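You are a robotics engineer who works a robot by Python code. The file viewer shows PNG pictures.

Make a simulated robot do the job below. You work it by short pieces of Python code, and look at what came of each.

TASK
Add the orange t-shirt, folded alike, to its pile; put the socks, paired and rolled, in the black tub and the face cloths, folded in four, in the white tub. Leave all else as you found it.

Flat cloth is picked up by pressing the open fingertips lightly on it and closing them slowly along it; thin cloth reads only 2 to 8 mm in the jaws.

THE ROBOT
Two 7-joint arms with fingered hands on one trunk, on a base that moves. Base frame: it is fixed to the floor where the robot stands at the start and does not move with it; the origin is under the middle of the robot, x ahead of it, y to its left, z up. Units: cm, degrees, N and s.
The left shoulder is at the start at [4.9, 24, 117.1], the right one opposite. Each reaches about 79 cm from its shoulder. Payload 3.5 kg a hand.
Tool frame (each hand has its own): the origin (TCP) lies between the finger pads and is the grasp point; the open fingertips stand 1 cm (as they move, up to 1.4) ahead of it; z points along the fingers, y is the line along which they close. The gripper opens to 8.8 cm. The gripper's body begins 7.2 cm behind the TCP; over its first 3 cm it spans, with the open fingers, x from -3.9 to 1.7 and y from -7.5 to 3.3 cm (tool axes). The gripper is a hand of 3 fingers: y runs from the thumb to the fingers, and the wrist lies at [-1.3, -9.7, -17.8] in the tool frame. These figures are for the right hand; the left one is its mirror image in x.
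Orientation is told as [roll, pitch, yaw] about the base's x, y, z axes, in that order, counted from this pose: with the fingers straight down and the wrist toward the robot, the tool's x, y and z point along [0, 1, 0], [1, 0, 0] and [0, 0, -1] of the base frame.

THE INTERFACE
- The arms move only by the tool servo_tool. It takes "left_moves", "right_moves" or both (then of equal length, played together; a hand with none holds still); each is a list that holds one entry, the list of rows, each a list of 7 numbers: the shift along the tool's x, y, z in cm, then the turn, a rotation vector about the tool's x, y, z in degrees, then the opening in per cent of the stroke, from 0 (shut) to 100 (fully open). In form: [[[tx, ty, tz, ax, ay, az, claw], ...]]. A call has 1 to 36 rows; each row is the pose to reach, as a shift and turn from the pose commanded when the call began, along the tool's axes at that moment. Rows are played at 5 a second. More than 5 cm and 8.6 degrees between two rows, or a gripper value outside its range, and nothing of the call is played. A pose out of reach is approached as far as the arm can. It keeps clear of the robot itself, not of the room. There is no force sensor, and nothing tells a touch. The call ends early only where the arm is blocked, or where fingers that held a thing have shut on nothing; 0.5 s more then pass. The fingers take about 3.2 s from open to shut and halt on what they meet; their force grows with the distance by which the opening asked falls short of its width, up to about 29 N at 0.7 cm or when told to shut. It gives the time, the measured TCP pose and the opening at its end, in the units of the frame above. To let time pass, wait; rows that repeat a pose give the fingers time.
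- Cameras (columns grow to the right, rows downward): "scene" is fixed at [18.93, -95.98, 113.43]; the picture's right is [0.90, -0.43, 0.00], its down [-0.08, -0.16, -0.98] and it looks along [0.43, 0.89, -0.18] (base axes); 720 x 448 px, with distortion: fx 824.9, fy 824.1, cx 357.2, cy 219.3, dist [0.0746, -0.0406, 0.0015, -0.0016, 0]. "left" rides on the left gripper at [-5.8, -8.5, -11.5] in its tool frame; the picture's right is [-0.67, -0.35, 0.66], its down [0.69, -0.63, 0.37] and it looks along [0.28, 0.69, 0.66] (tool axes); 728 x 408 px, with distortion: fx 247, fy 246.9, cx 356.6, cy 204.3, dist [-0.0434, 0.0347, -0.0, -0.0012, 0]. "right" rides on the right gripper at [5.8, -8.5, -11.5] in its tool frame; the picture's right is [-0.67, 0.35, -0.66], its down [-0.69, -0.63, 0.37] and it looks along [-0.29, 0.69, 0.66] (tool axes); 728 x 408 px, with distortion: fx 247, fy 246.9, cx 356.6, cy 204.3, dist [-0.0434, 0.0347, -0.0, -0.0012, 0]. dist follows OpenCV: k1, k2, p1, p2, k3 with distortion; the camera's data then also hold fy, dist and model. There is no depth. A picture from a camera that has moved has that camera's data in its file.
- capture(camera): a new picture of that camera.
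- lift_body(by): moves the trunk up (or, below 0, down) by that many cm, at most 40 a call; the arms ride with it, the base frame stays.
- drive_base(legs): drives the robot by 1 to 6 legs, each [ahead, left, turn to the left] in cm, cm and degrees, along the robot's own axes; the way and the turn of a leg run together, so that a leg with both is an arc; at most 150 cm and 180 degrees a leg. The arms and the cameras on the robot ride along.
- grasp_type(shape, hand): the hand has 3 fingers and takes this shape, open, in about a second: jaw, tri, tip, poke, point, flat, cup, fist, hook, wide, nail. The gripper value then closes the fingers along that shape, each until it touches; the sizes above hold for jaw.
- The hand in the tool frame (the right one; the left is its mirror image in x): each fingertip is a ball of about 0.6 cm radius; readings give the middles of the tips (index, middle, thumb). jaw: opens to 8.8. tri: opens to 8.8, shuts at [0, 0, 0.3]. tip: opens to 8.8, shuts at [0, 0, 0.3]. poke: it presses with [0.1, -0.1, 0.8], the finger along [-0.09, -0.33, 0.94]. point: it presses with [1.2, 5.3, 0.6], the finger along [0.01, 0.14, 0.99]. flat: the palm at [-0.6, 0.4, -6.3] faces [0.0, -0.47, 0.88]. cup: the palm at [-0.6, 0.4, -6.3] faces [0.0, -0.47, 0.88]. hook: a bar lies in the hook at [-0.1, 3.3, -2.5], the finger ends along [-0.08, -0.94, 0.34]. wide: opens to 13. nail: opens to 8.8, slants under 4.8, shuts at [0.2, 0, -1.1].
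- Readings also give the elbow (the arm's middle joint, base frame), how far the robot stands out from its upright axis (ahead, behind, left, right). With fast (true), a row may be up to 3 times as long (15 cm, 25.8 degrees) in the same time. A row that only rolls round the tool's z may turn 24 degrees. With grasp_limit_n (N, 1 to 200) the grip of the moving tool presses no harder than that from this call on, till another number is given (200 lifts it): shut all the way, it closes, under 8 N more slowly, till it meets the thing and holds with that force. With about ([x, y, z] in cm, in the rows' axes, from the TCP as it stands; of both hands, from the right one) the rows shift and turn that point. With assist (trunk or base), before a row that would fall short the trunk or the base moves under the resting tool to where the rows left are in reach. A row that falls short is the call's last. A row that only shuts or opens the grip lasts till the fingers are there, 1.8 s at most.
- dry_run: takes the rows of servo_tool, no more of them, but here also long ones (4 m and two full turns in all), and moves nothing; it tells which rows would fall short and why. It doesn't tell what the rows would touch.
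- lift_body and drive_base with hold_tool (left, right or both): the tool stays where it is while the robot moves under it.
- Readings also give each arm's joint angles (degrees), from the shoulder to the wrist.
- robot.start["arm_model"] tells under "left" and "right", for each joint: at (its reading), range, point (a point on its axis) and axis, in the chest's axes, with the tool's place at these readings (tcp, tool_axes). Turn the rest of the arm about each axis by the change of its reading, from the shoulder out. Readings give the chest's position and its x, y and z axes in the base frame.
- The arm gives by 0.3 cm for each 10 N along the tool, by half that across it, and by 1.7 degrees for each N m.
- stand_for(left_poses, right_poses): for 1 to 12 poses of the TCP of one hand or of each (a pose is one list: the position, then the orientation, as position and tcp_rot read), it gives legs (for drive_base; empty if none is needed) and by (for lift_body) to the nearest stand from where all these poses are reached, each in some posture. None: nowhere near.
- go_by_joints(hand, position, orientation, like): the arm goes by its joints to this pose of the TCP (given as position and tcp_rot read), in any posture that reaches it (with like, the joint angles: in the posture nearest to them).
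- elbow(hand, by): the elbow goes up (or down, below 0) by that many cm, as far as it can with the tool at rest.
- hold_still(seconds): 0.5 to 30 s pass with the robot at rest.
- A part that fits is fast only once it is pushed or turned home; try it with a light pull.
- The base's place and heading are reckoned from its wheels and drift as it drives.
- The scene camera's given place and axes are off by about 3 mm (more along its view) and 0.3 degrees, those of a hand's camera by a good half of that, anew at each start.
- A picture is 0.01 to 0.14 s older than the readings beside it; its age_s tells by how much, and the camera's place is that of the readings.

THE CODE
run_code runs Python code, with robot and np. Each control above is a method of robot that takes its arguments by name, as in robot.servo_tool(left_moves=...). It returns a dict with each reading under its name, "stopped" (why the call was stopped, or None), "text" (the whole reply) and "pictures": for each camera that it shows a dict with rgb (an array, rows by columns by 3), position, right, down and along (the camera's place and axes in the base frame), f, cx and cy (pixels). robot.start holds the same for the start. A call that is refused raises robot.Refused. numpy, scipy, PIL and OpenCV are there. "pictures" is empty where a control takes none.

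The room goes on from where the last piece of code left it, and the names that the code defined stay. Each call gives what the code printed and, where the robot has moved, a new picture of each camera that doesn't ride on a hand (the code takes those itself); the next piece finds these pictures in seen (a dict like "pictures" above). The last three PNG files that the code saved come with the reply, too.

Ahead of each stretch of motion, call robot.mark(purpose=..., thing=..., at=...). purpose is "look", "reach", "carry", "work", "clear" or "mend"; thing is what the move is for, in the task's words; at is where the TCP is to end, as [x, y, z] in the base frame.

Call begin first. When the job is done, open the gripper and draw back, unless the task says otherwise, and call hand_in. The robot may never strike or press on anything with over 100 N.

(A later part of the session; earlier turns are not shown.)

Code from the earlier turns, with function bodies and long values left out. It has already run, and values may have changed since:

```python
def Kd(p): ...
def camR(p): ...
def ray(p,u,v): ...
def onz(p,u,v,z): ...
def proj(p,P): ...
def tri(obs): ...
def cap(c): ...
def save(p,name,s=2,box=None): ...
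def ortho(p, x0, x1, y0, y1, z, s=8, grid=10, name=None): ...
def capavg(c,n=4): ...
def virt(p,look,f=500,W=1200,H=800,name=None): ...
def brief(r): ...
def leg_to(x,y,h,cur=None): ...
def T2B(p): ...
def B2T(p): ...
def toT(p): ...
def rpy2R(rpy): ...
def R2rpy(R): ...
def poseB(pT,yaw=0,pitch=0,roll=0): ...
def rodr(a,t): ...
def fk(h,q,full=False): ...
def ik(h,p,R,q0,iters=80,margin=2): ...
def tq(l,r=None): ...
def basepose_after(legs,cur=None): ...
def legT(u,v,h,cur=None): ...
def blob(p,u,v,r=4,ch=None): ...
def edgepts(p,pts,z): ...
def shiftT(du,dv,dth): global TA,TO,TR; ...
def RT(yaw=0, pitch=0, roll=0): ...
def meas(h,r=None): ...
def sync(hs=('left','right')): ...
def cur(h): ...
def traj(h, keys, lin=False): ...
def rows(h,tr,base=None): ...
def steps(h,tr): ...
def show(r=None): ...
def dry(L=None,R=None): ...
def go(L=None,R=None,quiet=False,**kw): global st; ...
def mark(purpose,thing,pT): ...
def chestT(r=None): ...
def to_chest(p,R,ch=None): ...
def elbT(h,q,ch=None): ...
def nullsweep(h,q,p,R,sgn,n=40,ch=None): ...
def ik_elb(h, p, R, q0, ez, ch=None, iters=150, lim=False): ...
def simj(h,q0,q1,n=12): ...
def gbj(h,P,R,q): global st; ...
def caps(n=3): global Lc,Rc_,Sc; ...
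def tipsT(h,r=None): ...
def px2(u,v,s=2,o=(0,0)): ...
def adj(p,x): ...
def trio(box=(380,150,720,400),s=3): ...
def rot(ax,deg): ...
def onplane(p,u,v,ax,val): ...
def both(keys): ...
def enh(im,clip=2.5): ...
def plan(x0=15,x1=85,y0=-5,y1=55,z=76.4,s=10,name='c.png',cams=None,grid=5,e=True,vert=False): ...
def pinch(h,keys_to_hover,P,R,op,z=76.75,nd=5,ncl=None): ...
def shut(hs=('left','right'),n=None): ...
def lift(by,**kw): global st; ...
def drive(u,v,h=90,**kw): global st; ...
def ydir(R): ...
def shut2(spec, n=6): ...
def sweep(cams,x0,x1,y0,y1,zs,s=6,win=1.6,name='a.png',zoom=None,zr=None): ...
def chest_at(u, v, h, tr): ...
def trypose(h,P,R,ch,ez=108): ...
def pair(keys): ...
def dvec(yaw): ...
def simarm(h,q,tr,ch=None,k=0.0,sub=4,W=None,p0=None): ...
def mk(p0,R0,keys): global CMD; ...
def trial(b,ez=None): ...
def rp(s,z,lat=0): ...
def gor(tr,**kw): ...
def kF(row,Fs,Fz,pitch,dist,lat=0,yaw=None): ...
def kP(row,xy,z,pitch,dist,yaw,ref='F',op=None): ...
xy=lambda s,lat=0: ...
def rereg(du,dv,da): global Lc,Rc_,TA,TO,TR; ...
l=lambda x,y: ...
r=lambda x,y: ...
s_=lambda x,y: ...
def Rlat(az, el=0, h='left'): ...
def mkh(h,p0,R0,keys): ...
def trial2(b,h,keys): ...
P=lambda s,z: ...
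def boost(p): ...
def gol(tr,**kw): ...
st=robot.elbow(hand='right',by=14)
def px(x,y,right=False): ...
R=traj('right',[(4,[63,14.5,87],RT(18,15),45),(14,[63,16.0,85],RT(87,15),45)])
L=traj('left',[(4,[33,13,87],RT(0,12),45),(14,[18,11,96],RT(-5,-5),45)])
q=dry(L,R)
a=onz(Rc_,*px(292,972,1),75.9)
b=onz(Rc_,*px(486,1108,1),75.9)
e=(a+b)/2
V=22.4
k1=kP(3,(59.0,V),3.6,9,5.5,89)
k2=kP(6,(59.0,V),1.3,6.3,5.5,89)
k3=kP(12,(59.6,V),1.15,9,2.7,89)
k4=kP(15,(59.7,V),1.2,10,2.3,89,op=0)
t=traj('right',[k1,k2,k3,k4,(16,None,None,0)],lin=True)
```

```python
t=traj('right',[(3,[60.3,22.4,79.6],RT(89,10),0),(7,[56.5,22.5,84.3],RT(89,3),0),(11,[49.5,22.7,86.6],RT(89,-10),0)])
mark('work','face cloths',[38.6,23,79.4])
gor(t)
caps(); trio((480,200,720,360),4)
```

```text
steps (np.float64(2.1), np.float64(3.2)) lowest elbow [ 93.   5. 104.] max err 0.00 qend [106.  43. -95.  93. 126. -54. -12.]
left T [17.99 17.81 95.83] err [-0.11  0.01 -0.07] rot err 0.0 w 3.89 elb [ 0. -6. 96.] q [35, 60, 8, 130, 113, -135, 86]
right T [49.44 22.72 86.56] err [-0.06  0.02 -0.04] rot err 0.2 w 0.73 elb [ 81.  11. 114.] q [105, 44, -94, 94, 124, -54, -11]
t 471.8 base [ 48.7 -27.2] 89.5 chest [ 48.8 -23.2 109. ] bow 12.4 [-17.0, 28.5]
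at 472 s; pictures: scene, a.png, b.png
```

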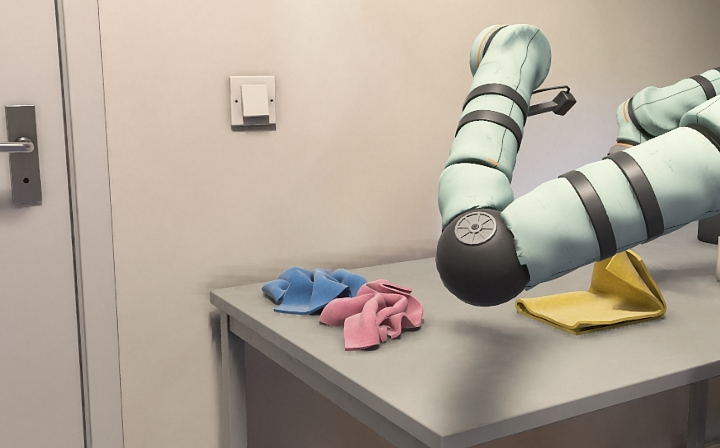

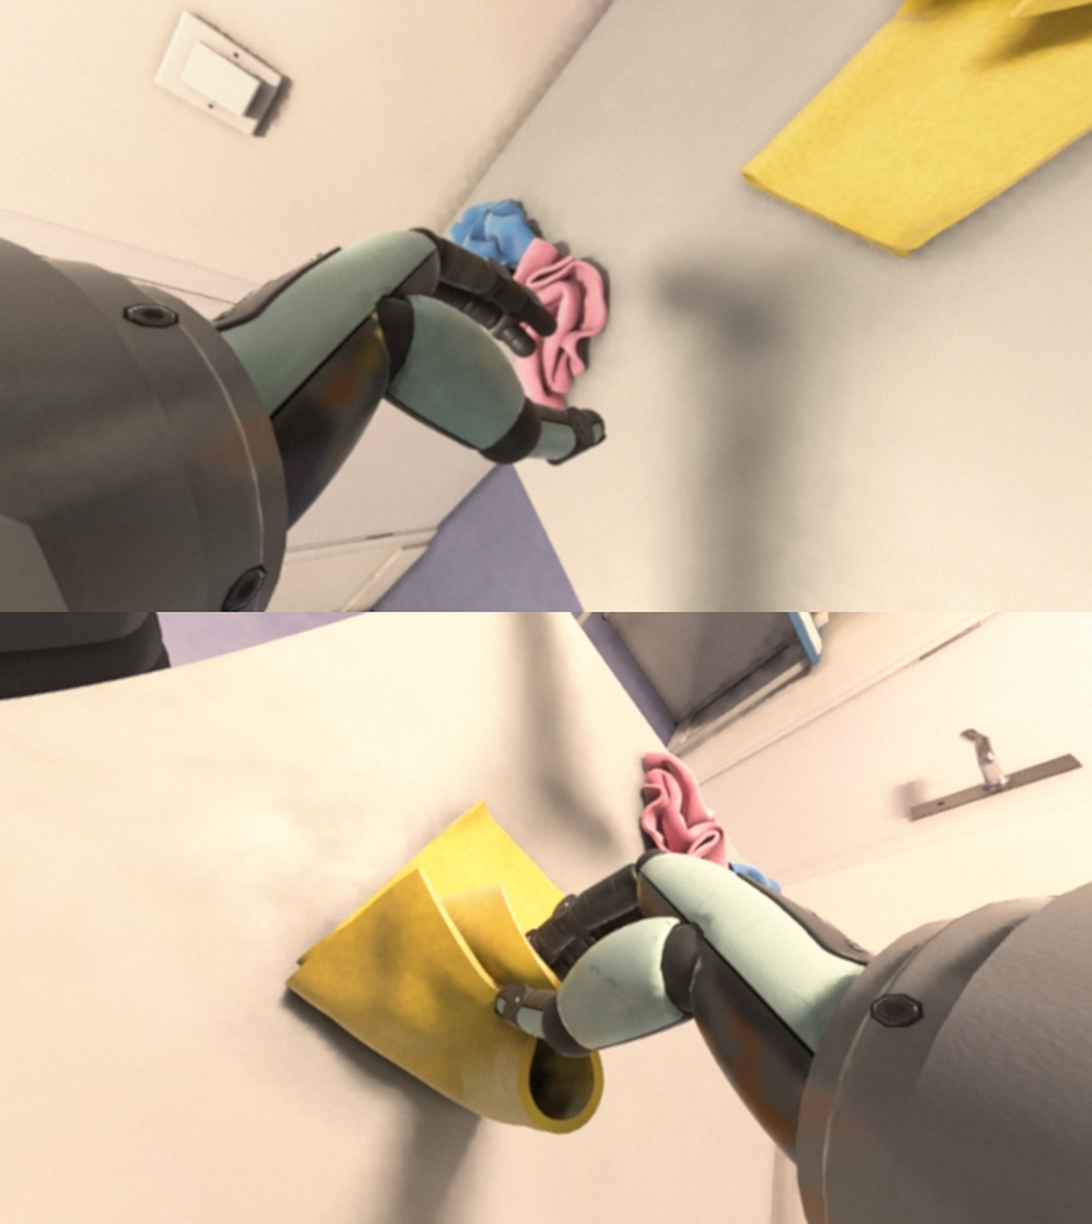

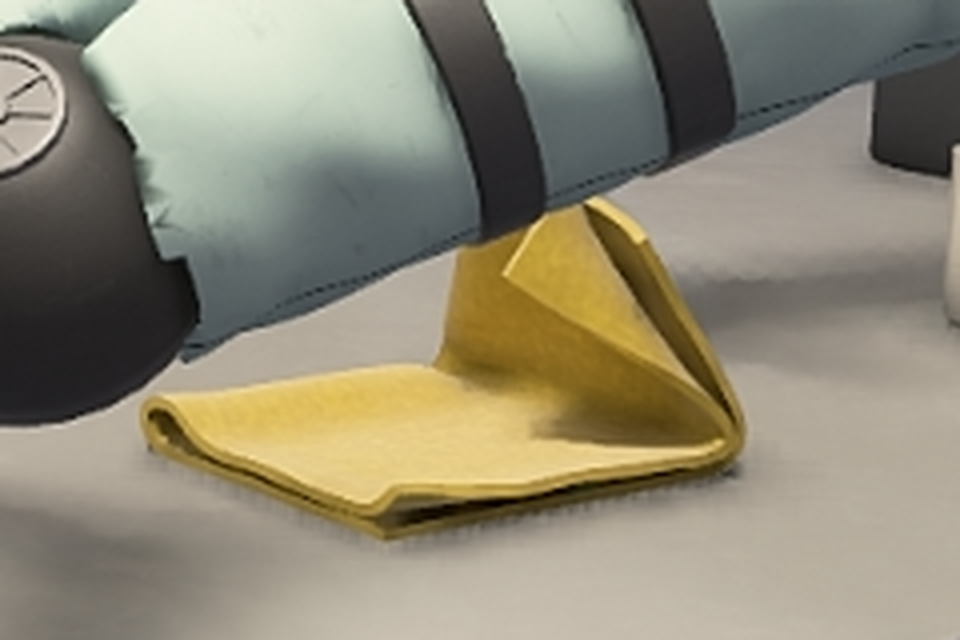

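```python
t=traj('right',[(4,[43.5,22.9,85.3],RT(89,-20),0),(8,[39.2,23.0,81.6],RT(89,-28),0)])
gor(t)
caps(); trio((480,200,720,360),4)
```

```text
steps (np.float64(1.7), np.float64(2.5)) lowest elbow [ 63.  12. 111.] max err 0.00 qend [ 110.   10. -100.   61.  132.  -71.   -3.]
left T [18.04 17.8  95.84] err [-0.06  0.01 -0.06] rot err 0.1 w 3.89 elb [ 0. -6. 96.] q [35, 61, 8, 131, 114, -135, 87]
right T [39.19 23.06 81.58] err [-0.01  0.06 -0.02] rot err 0.3 w 0.73 elb [ 64.  12. 112.] q [110, 11, -100, 62, 132, -71, -2]
t 474.1 base [ 48.7 -27.2] 89.5 chest [ 48.8 -23.1 108.9] bow 12.5 [-17.0, 28.5]
at 474 s; pictures: scene, a.png, b.png
```

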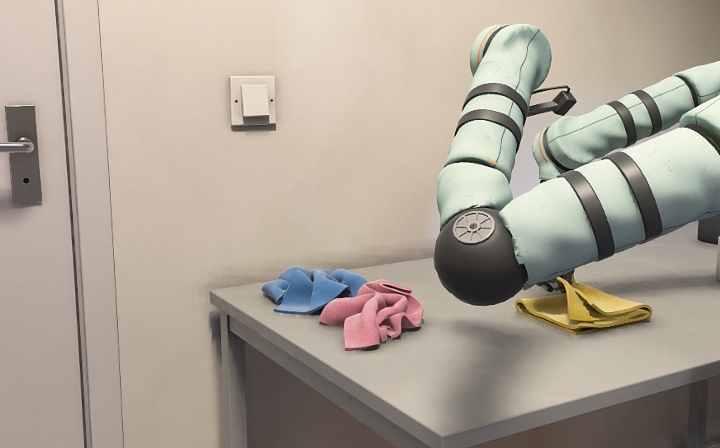

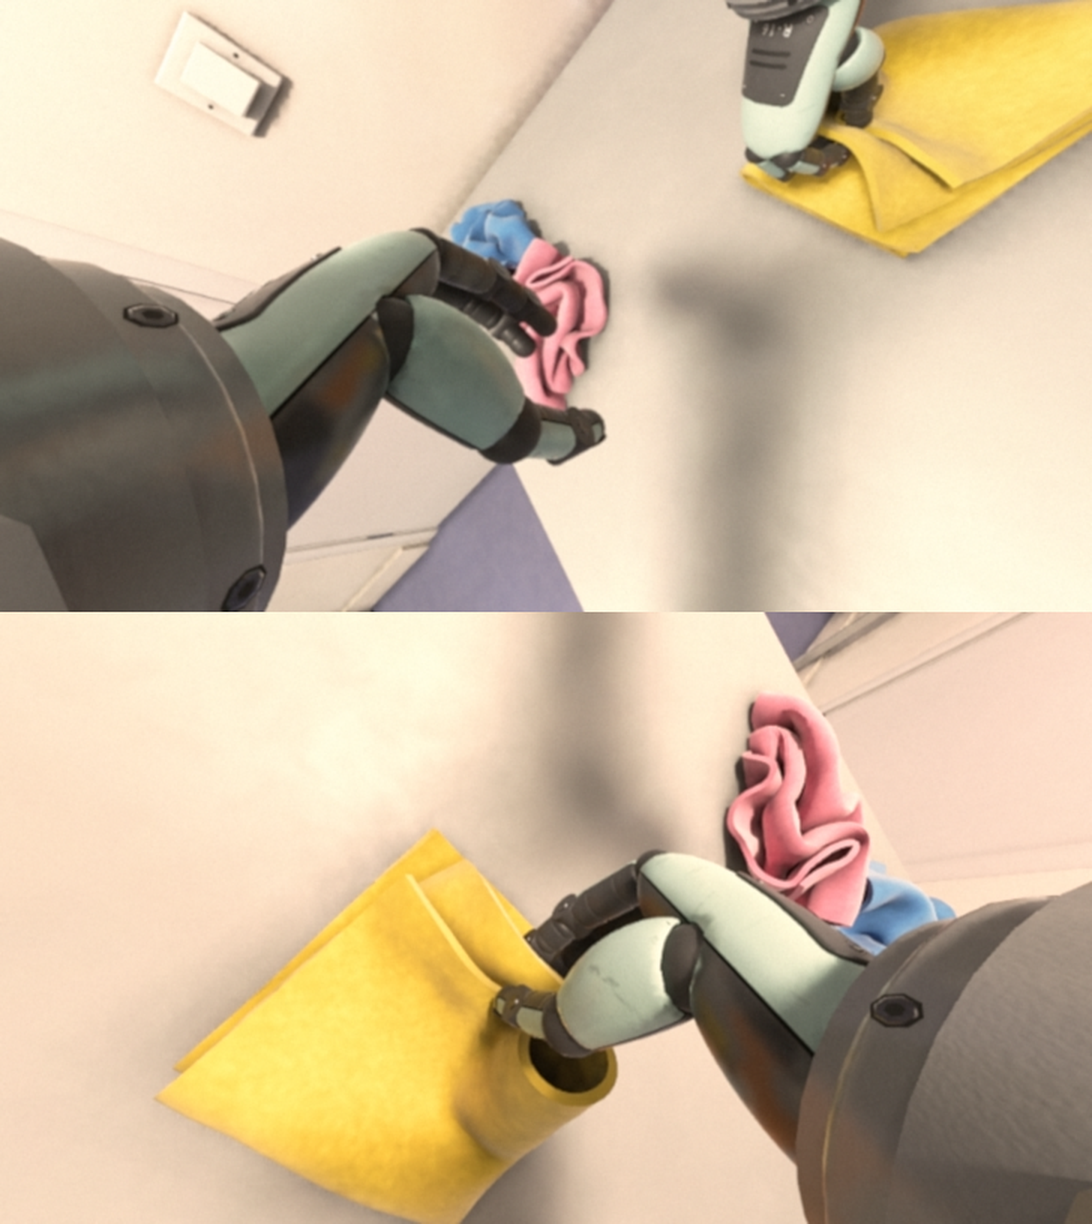

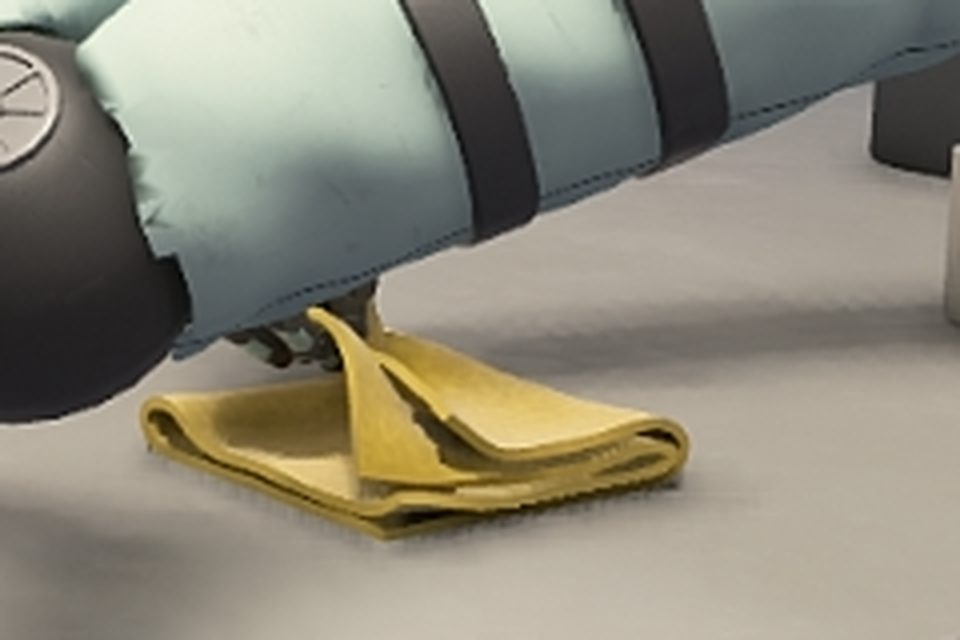

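```python
t=traj('right',[(3,[38.0,22.7,79.5],RT(89,-28),0),(6,[37.3,22.7,79.7],RT(89,-28),24),(10,[33.6,22.7,80.8],RT(89,-22),32),(13,[34,22.7,85],RT(89,-12),40)])
q=dry(None,t)
if 'every row is in reach' in q['text']:
    gor(t[:3]); mark('clear','face cloths',[34,22.7,85]); go(None,t[3:])
    caps(); trio((480,200,720,360),4)
```

```text
right (np.float64(1.8), np.float64(3.3)) 13
every row is in reach
right fingertips at the last pose, as now bent (base frame): [[97.4, -2.2, 84.6], [97.3, -0.7, 84.6], [98.6, -1.8, 85.0]]
steps (np.float64(1.1), np.float64(0.0)) lowest elbow [ 62.  11. 110.] max err 0.00 qend [ 108.    7. -100.   57.  130.  -70.   -4.]
left T [18.02 17.8  95.84] err [-0.08  0.01 -0.06] rot err 0.0 w 3.89 elb [ 0. -6. 96.] q [35, 61, 8, 131, 113, -135, 87]
right T [37.99 22.74 79.46] err [-0.01  0.04 -0.04] rot err 0.2 w 0.73 elb [ 62.  11. 110.] q [108, 8, -100, 58, 130, -70, -3]
t 475.4 base [ 48.7 -27.2] 89.5 chest [ 48.8 -23.1 108.9] bow 12.5 [-17.0, 28.5]
left T [17.99 17.81 95.82] err [-0.11  0.01 -0.08] rot err 0.1 w 3.89 elb [ 0. -6. 96.] q [35, 61, 8, 130, 113, -135, 87]
right T [33.99 22.73 85.08] err [-0.01  0.03  0.08] rot err 0.2 w 3.39 elb [ 65.  12. 112.] q [110, 14, -94, 66, 130, -58, -7]
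t 478.0 base [ 48.7 -27.2] 89.5 chest [ 48.7 -23.1 108.9] bow 12.5 [-17.0, 28.5]
at 478 s; pictures: scene, a.png, b.png
```

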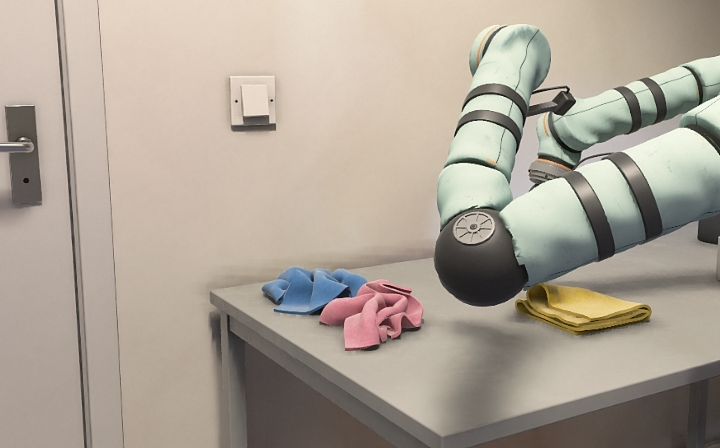

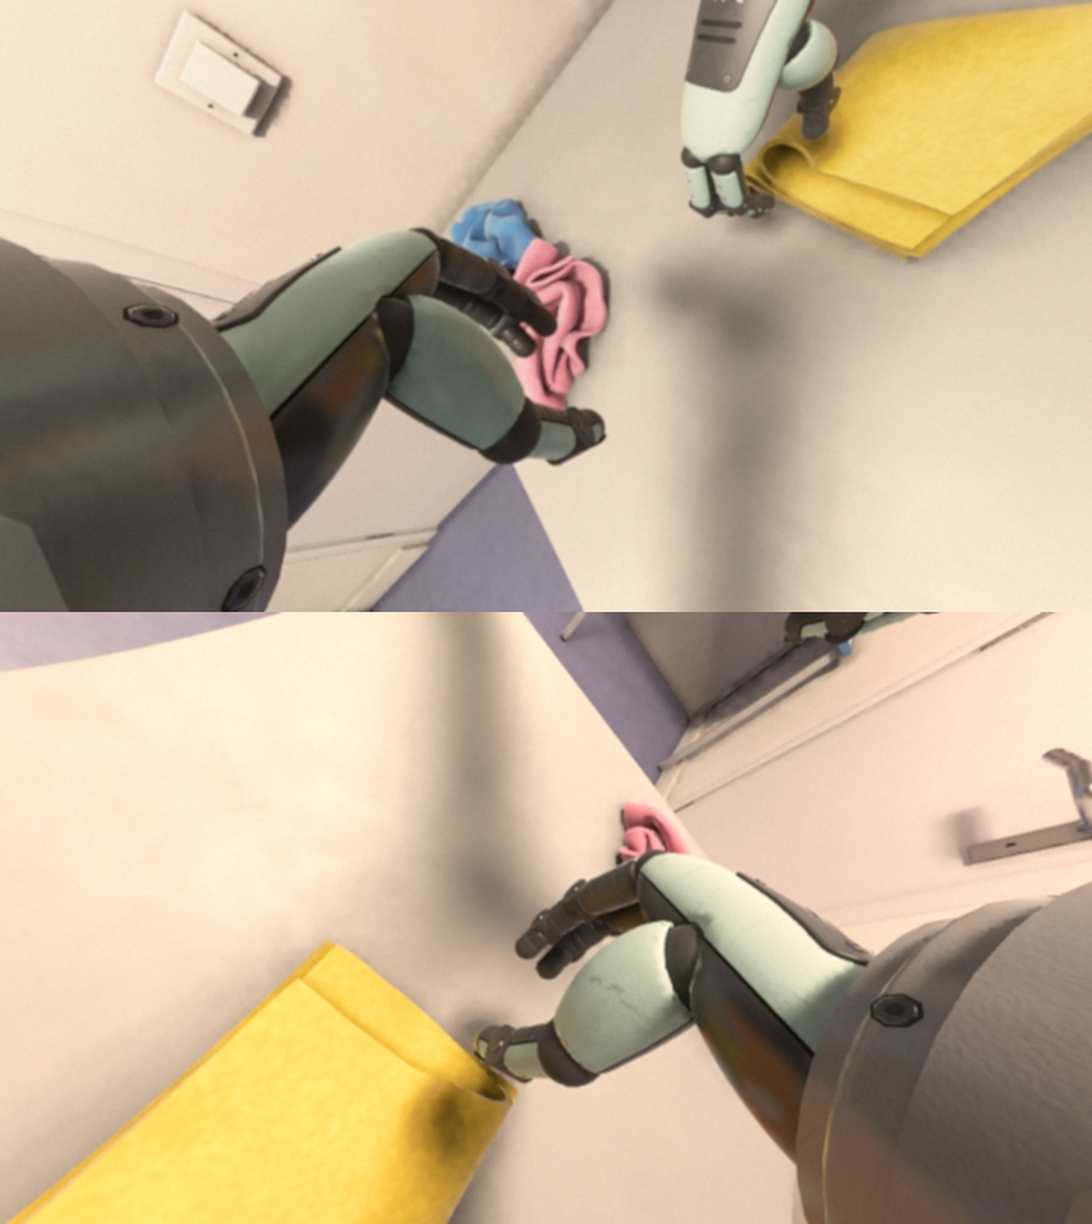

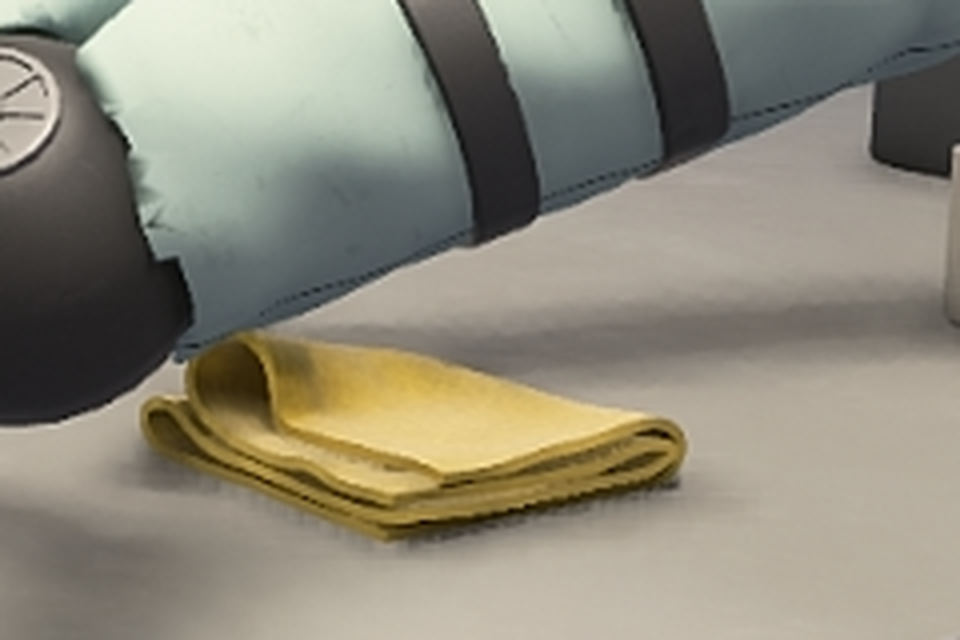

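```python
t=traj('right',[(4,[41,22.6,87],RT(89,0),50),(9,[50.5,22.5,84.5],RT(89,18),55)])
mark('reach','face cloths',[48.5,22.5,77.8])
gor(t)
caps(); trio((480,200,720,360),4)
```

```text
steps (np.float64(2.2), np.float64(3.6)) lowest elbow [ 88.   8. 104.] max err 0.00 qend [ 79.  53. -75.  98. 132. -40. -43.]
left T [18.09 17.79 95.87] err [-0.01  0.   -0.03] rot err 0.0 w 3.89 elb [ 0. -6. 96.] q [35, 61, 8, 130, 114, -135, 87]
right T [50.7  22.56 84.5 ] err [0.2  0.06 0.  ] rot err 0.3 w 4.68 elb [ 89.   8. 105.] q [80, 54, -75, 99, 131, -39, -42]
t 480.3 base [ 48.7 -27.2] 89.5 chest [ 48.9 -23.1 108.8] bow 12.5 [-17.0, 28.5]
at 480 s; pictures: scene, a.png, b.png
```

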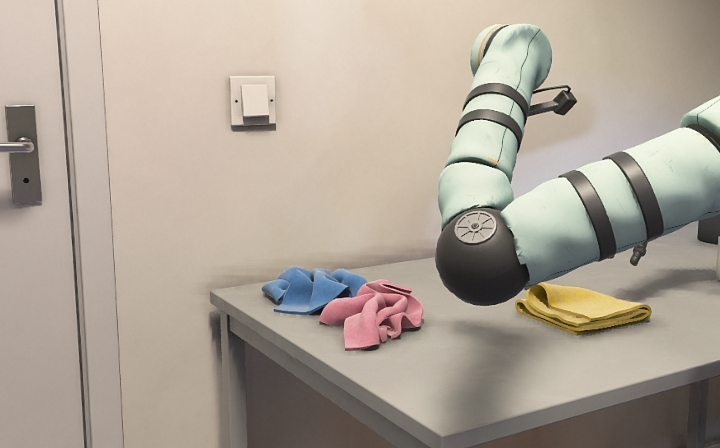

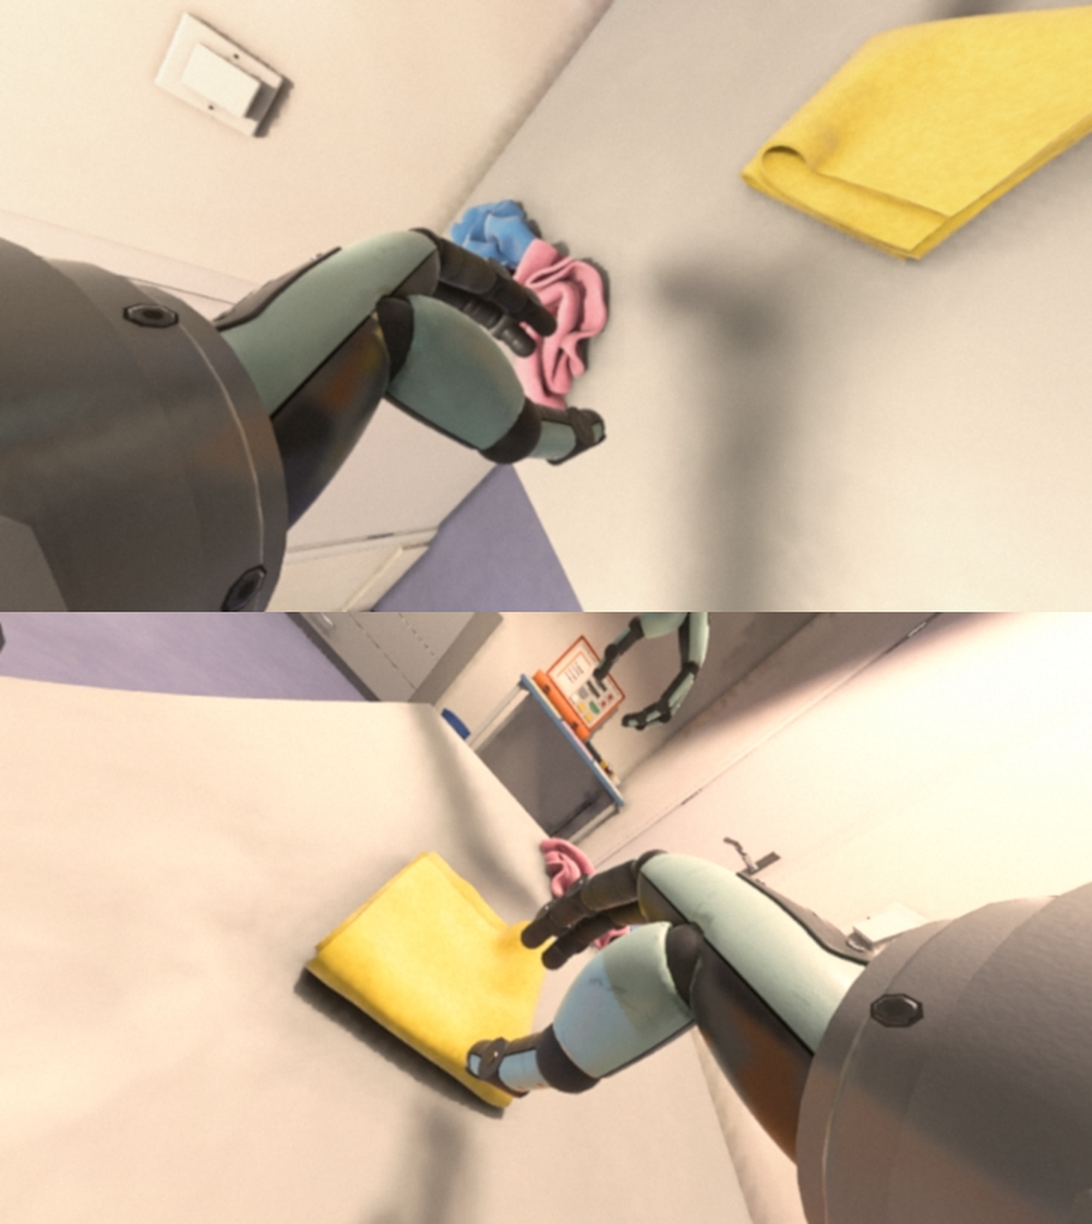

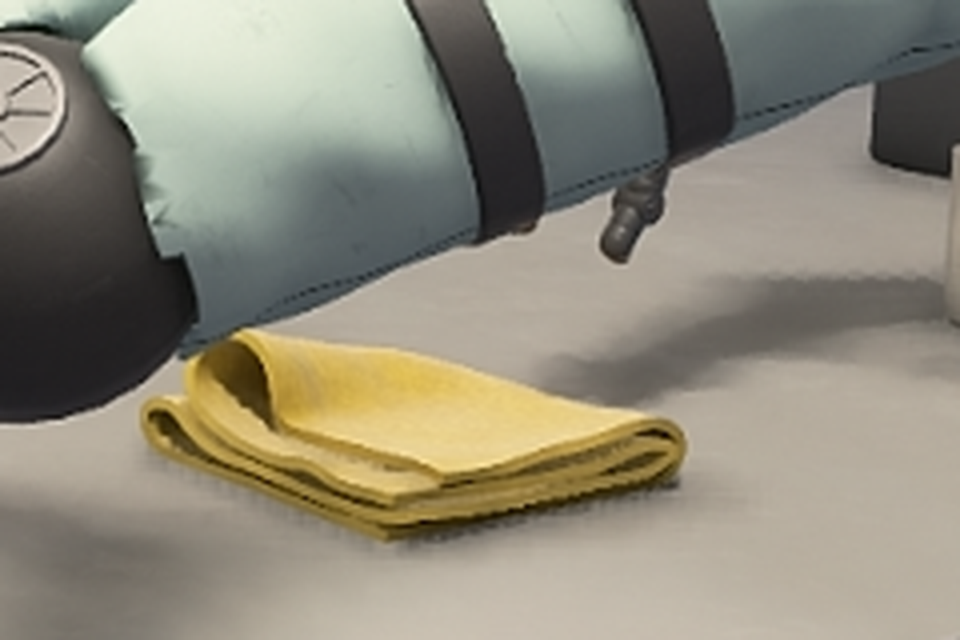

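```python
a=onz(Rc_,*px(306,967,1),77.0); b=onz(Rc_,*px(505,1106,1),76.6); print('fold edge',a.round(1),b.round(1))
print(onz(Rc_,*px(400,1036,1),77.0).round(1))
print(tri([(Rc_,*px(306,967,1)),(Sc,480+687/4,200+452/4)]))
plan(25,65,5,40,77.5,s=12,cams=(Lc,Rc_))
```

```text
fold edge [50.2 16.  77. ] [49.4 29.4 76.6]
[50.1 21.6 77. ]
(array([50.57623709, 15.85556961, 77.26148435]), array([0.26, 0.26]))
at 480 s; pictures: c.png
```

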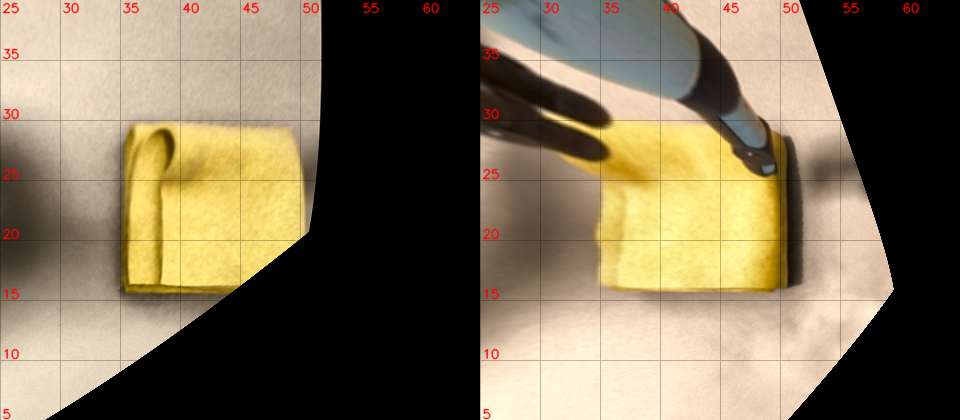

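```python
V=22.5
k1=kP(2,(46.2,V),4.8,17,5.9,89.5)
k2=kP(5,(46.2,V),2.25,15,5.9,89.5)
k3=kP(11,(46.4,V),2.1,26,3.2,89.5)
k4=kP(14,(46.5,V),2.1,28,2.9,89.5,op=0)
t=traj('right',[k1,k2,k3,k4,(15,None,None,0)],lin=True)
for k in (k1,k2,k3,k4): print(k[1].round(2),round(k[3]))
gor(t,grasp_limit_n=14)
print(tipsT('right').round(1))
caps(); trio((480,200,720,360),4)
```

```text
[49.11 22.47 80.07] 54
[49.13 22.47 77.63] 54
[47.97 22.49 77.52] 23
[47.92 22.49 77.53] 0
steps (np.float64(2.3), np.float64(1.8)) lowest elbow [86.  6. 95.] max err 0.00 qend [ 63.  43. -66.  87. 137. -40. -62.]
left T [18.07 17.78 95.86] err [-0.03 -0.01 -0.04] rot err 0.0 w 3.89 elb [ 0. -6. 96.] q [35, 61, 8, 130, 113, -135, 87]
right T [48.07 22.48 77.65] err [ 0.15 -0.    0.12] rot err 0.4 w 1.32 elb [87.  5. 95.] q [63, 43, -65, 88, 137, -41, -62]
t 483.6 base [ 48.7 -27.2] 89.5 chest [ 48.9 -23.2 108.9] bow 12.4 [-17.0, 28.5]
[[47.2 22.  78. ]
 [47.1 23.5 78. ]
 [48.6 22.4 77.4]]
at 484 s; pictures: scene, a.png, b.png
```

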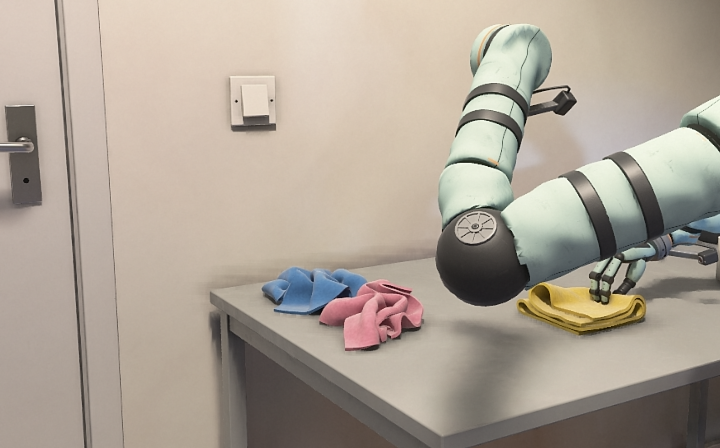

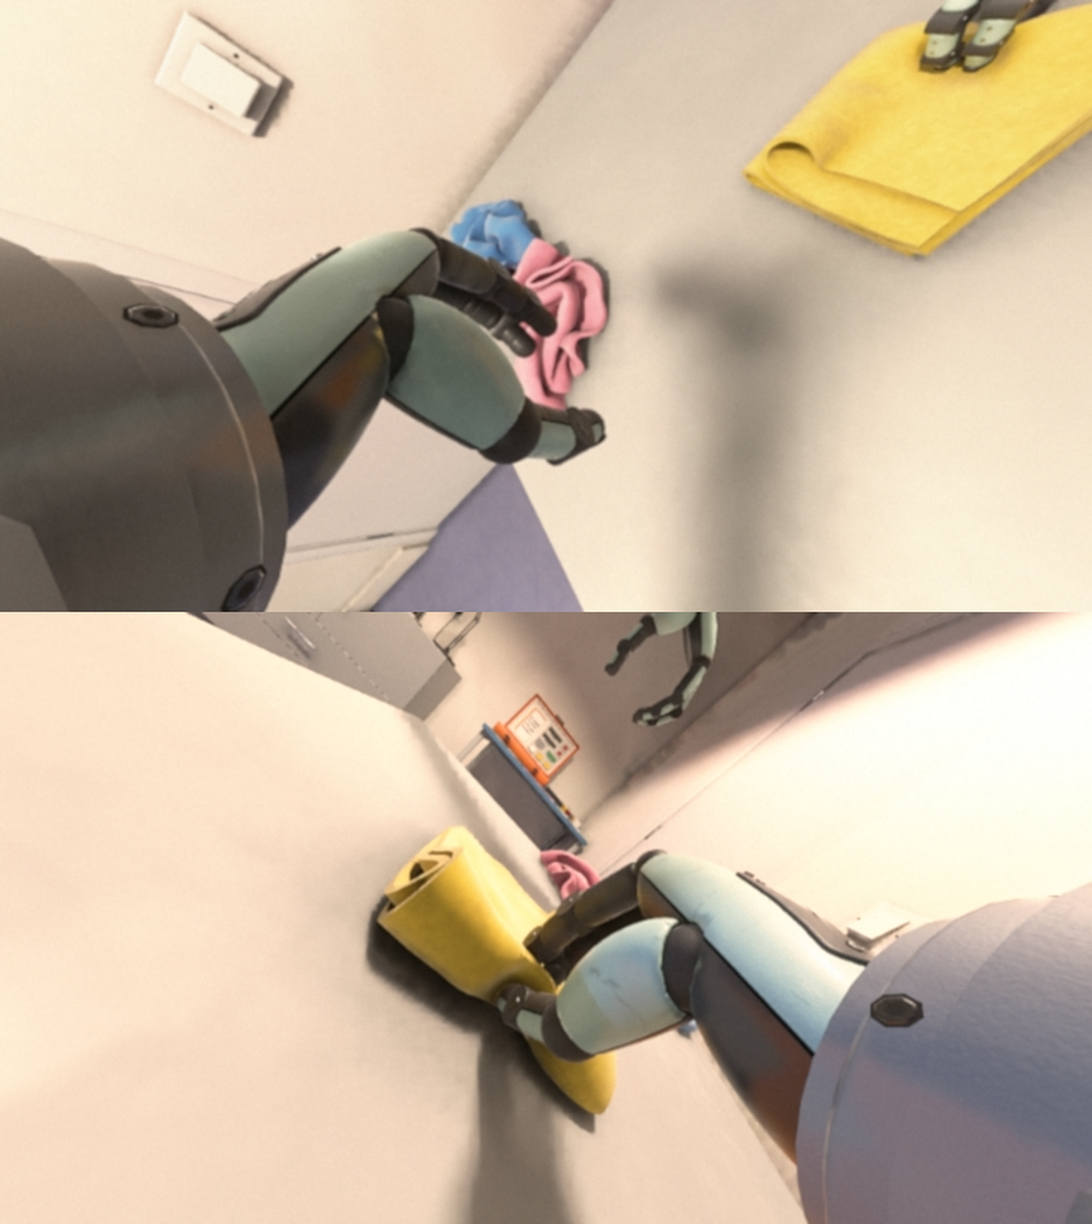

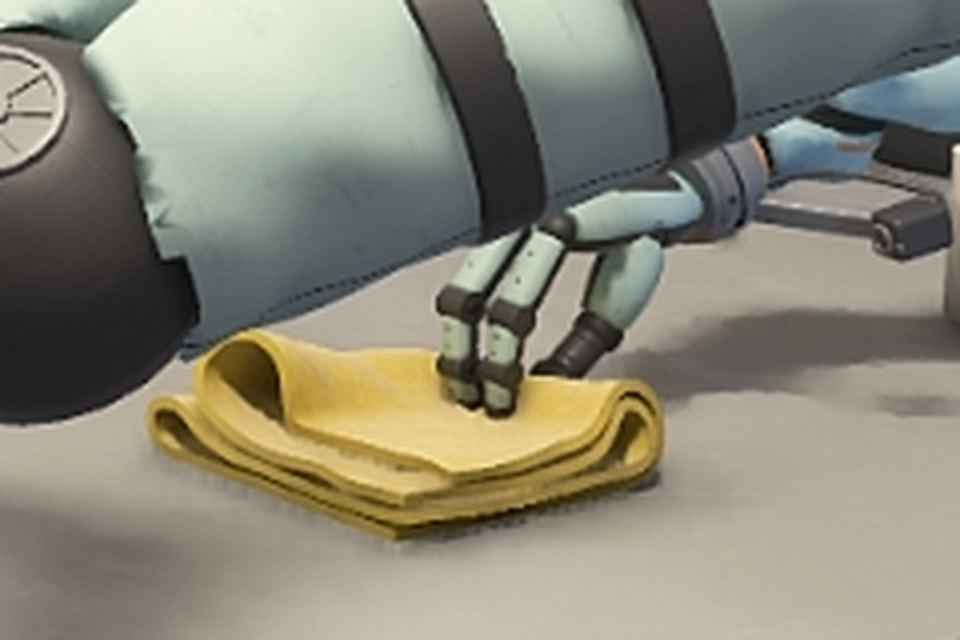

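```python
t=traj('right',[(3,[47.8,22.5,80.5],RT(89.5,26),0),(10,[49,22.5,92],RT(85,14),0)])
mark('carry','face cloths',[91,10,80])
gor(t)
caps(); trio((480,160,720,360),4)
```

```text
steps (np.float64(2.1), np.float64(1.8)) lowest elbow [86.  6. 96.] max err 0.00 qend [ 95.  56. -81. 103. 128. -39. -24.]
left T [18.05 17.8  95.85] err [-0.05  0.01 -0.05] rot err 0.1 w 3.89 elb [ 0. -6. 96.] q [35, 61, 8, 130, 113, -135, 87]
right T [49.03 22.54 91.96] err [ 0.03  0.04 -0.04] rot err 0.2 w 0.92 elb [ 88.   9. 112.] q [95, 56, -81, 104, 128, -38, -24]
t 486.6 base [ 48.7 -27.2] 89.5 chest [ 48.9 -23.1 108.9] bow 12.5 [-17.0, 28.5]
at 487 s; pictures: scene, a.png, b.png
```

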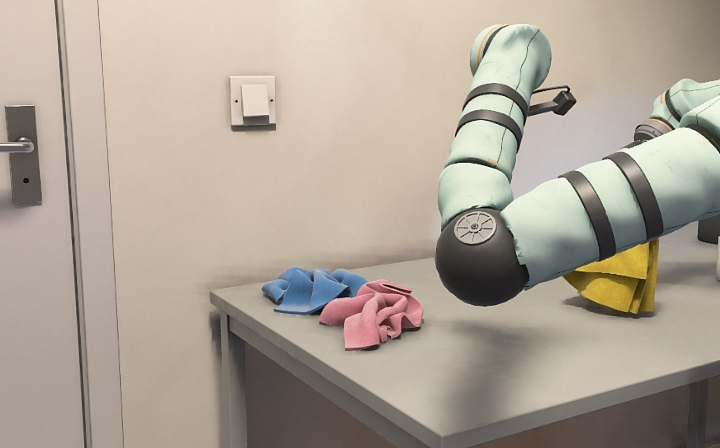

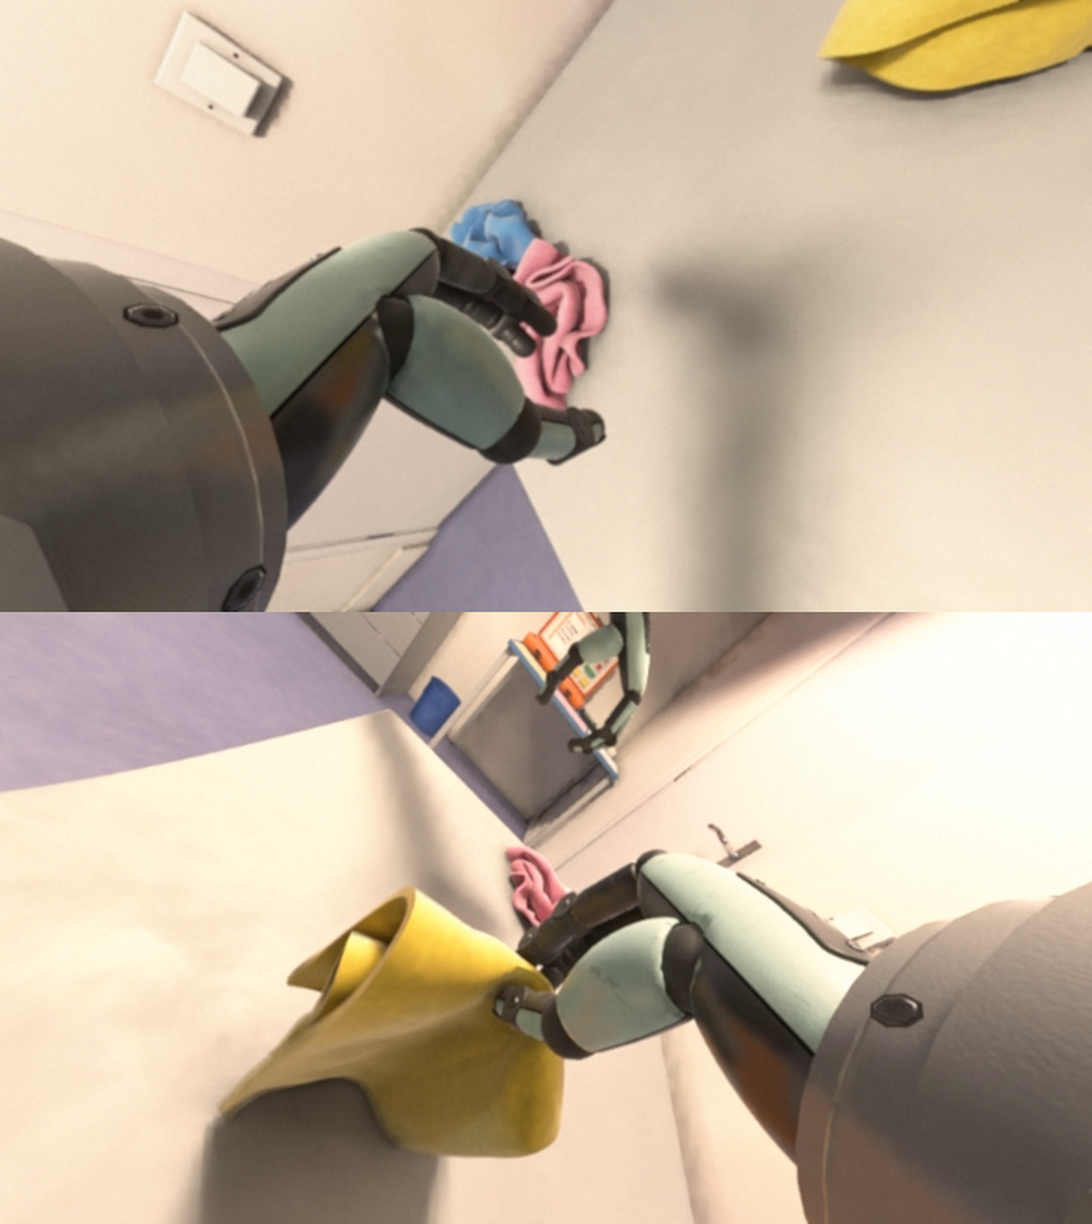

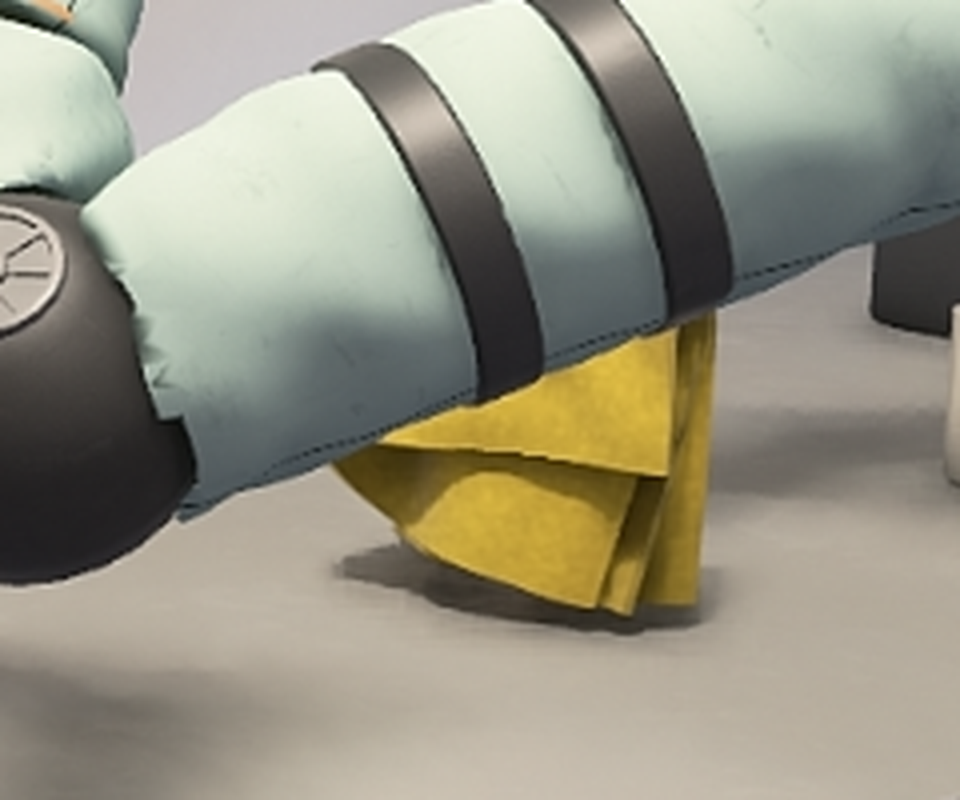

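```python
caps(6)
save(Rc_,'a.png',4,(120,160,420,400))
for nm,(x,y) in dict(top=(668,475),in1=(597,608),in2=(630,613),back=(697,603)).items():
    print(nm,[onplane(Sc,480+x/4,160+y/4,1,v).round(1) for v in (15,17,19)])
print(tri([(Rc_,*px(222,1113,1)),(Sc,480+697/4,160+603/4)]))
print(tri([(Rc_,*px(289,982,1)),(Sc,480+668/4,160+475/4)]))
print(tri([(Lc,*px(822,56)),(Sc,480+330/4,160+462/4)]))
```

```text
top [array([48.4, 15. , 82.9]), array([50.8, 17. , 82.1]), array([53.3, 19. , 81.4])]
in1 [array([45. , 15. , 78.4]), array([47.4, 17. , 77.5]), array([49.8, 19. , 76.6])]
in2 [array([46.8, 15. , 77.9]), array([49.2, 17. , 77. ]), array([51.6, 19. , 76.1])]
back [array([50.4, 15. , 77.7]), array([52.9, 17. , 76.8]), array([55.4, 19. , 75.9])]
(array([52.7408696 , 17.42430869, 76.90776961]), array([0.46, 0.46]))
(array([48.8206294 , 15.69774435, 82.8129685 ]), array([0.27, 0.27]))
(array([44.84046344, 28.85823727, 80.752333  ]), array([0.42, 0.42]))
at 489 s; pictures: a.png
```

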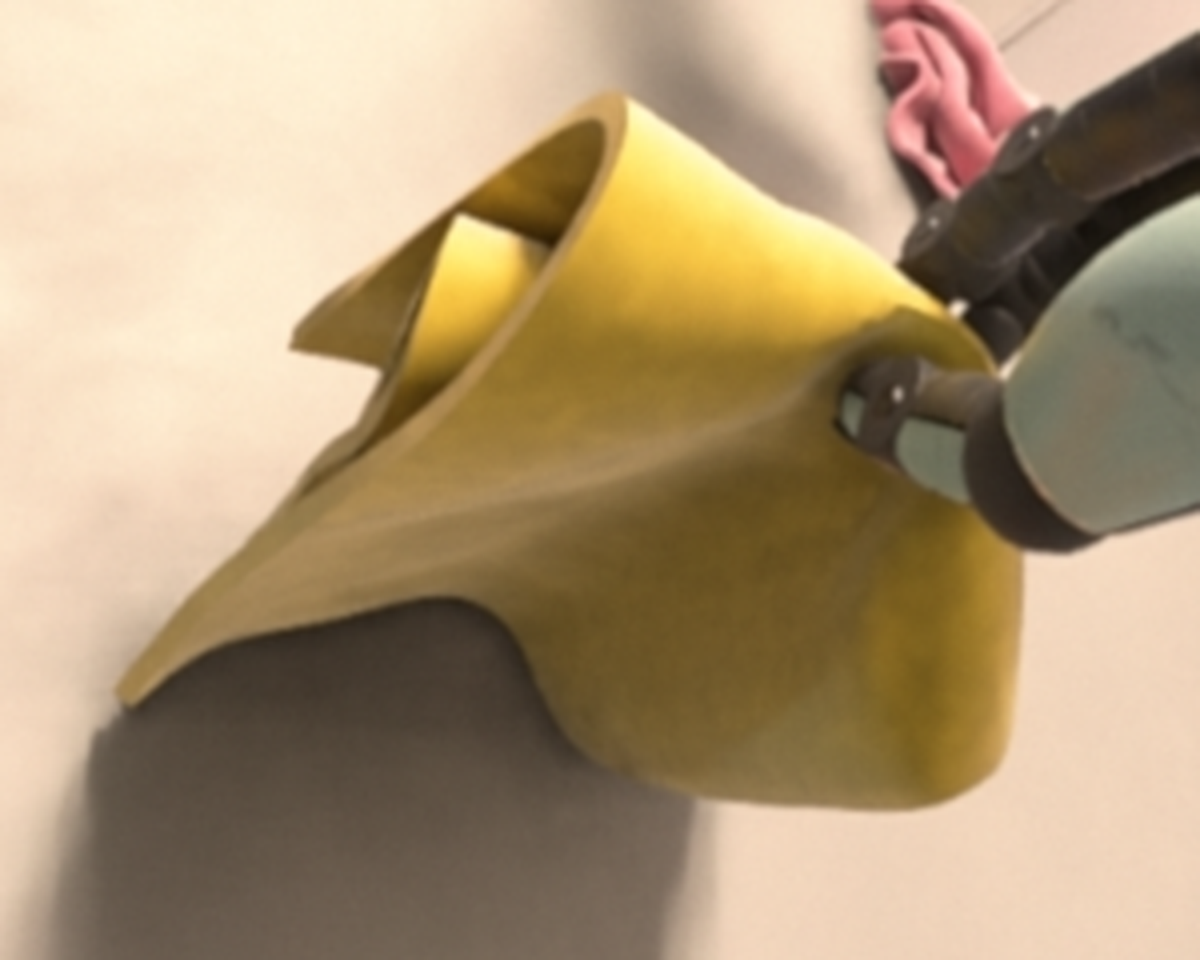

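```python
V=22.5
t=traj('right',[(5,[39,V,92.6],RT(89,12),0),(8,[42.5,V,90.7],RT(89,12),0),(11,[47.5,V,89.0],RT(89,14),0),(14,[52,V,85.8],RT(89,18),0),(17,[55,V,82],RT(89,22),0)])
mark('mend','face cloths',[56,V,78.5])
gor(t)
caps(); trio((480,160,720,360),4)
```

```text
steps (np.float64(3.6), np.float64(1.3)) lowest elbow [ 92.   5. 101.] max err 0.00 qend [ 69.  57. -68.  96. 140. -44. -56.]
left T [18.09 17.81 95.86] err [-0.01  0.02 -0.04] rot err 0.1 w 3.89 elb [ 0. -6. 96.] q [35, 61, 8, 130, 114, -135, 87]
right T [55.11 22.52 81.97] err [ 0.11  0.02 -0.03] rot err 0.3 w 0.9 elb [ 92.   5. 101.] q [68, 57, -67, 97, 140, -44, -55]
t 493.3 base [ 48.7 -27.2] 89.5 chest [ 48.9 -23.1 108.8] bow 12.6 [-17.0, 28.5]
at 493 s; pictures: scene, a.png, b.png
```

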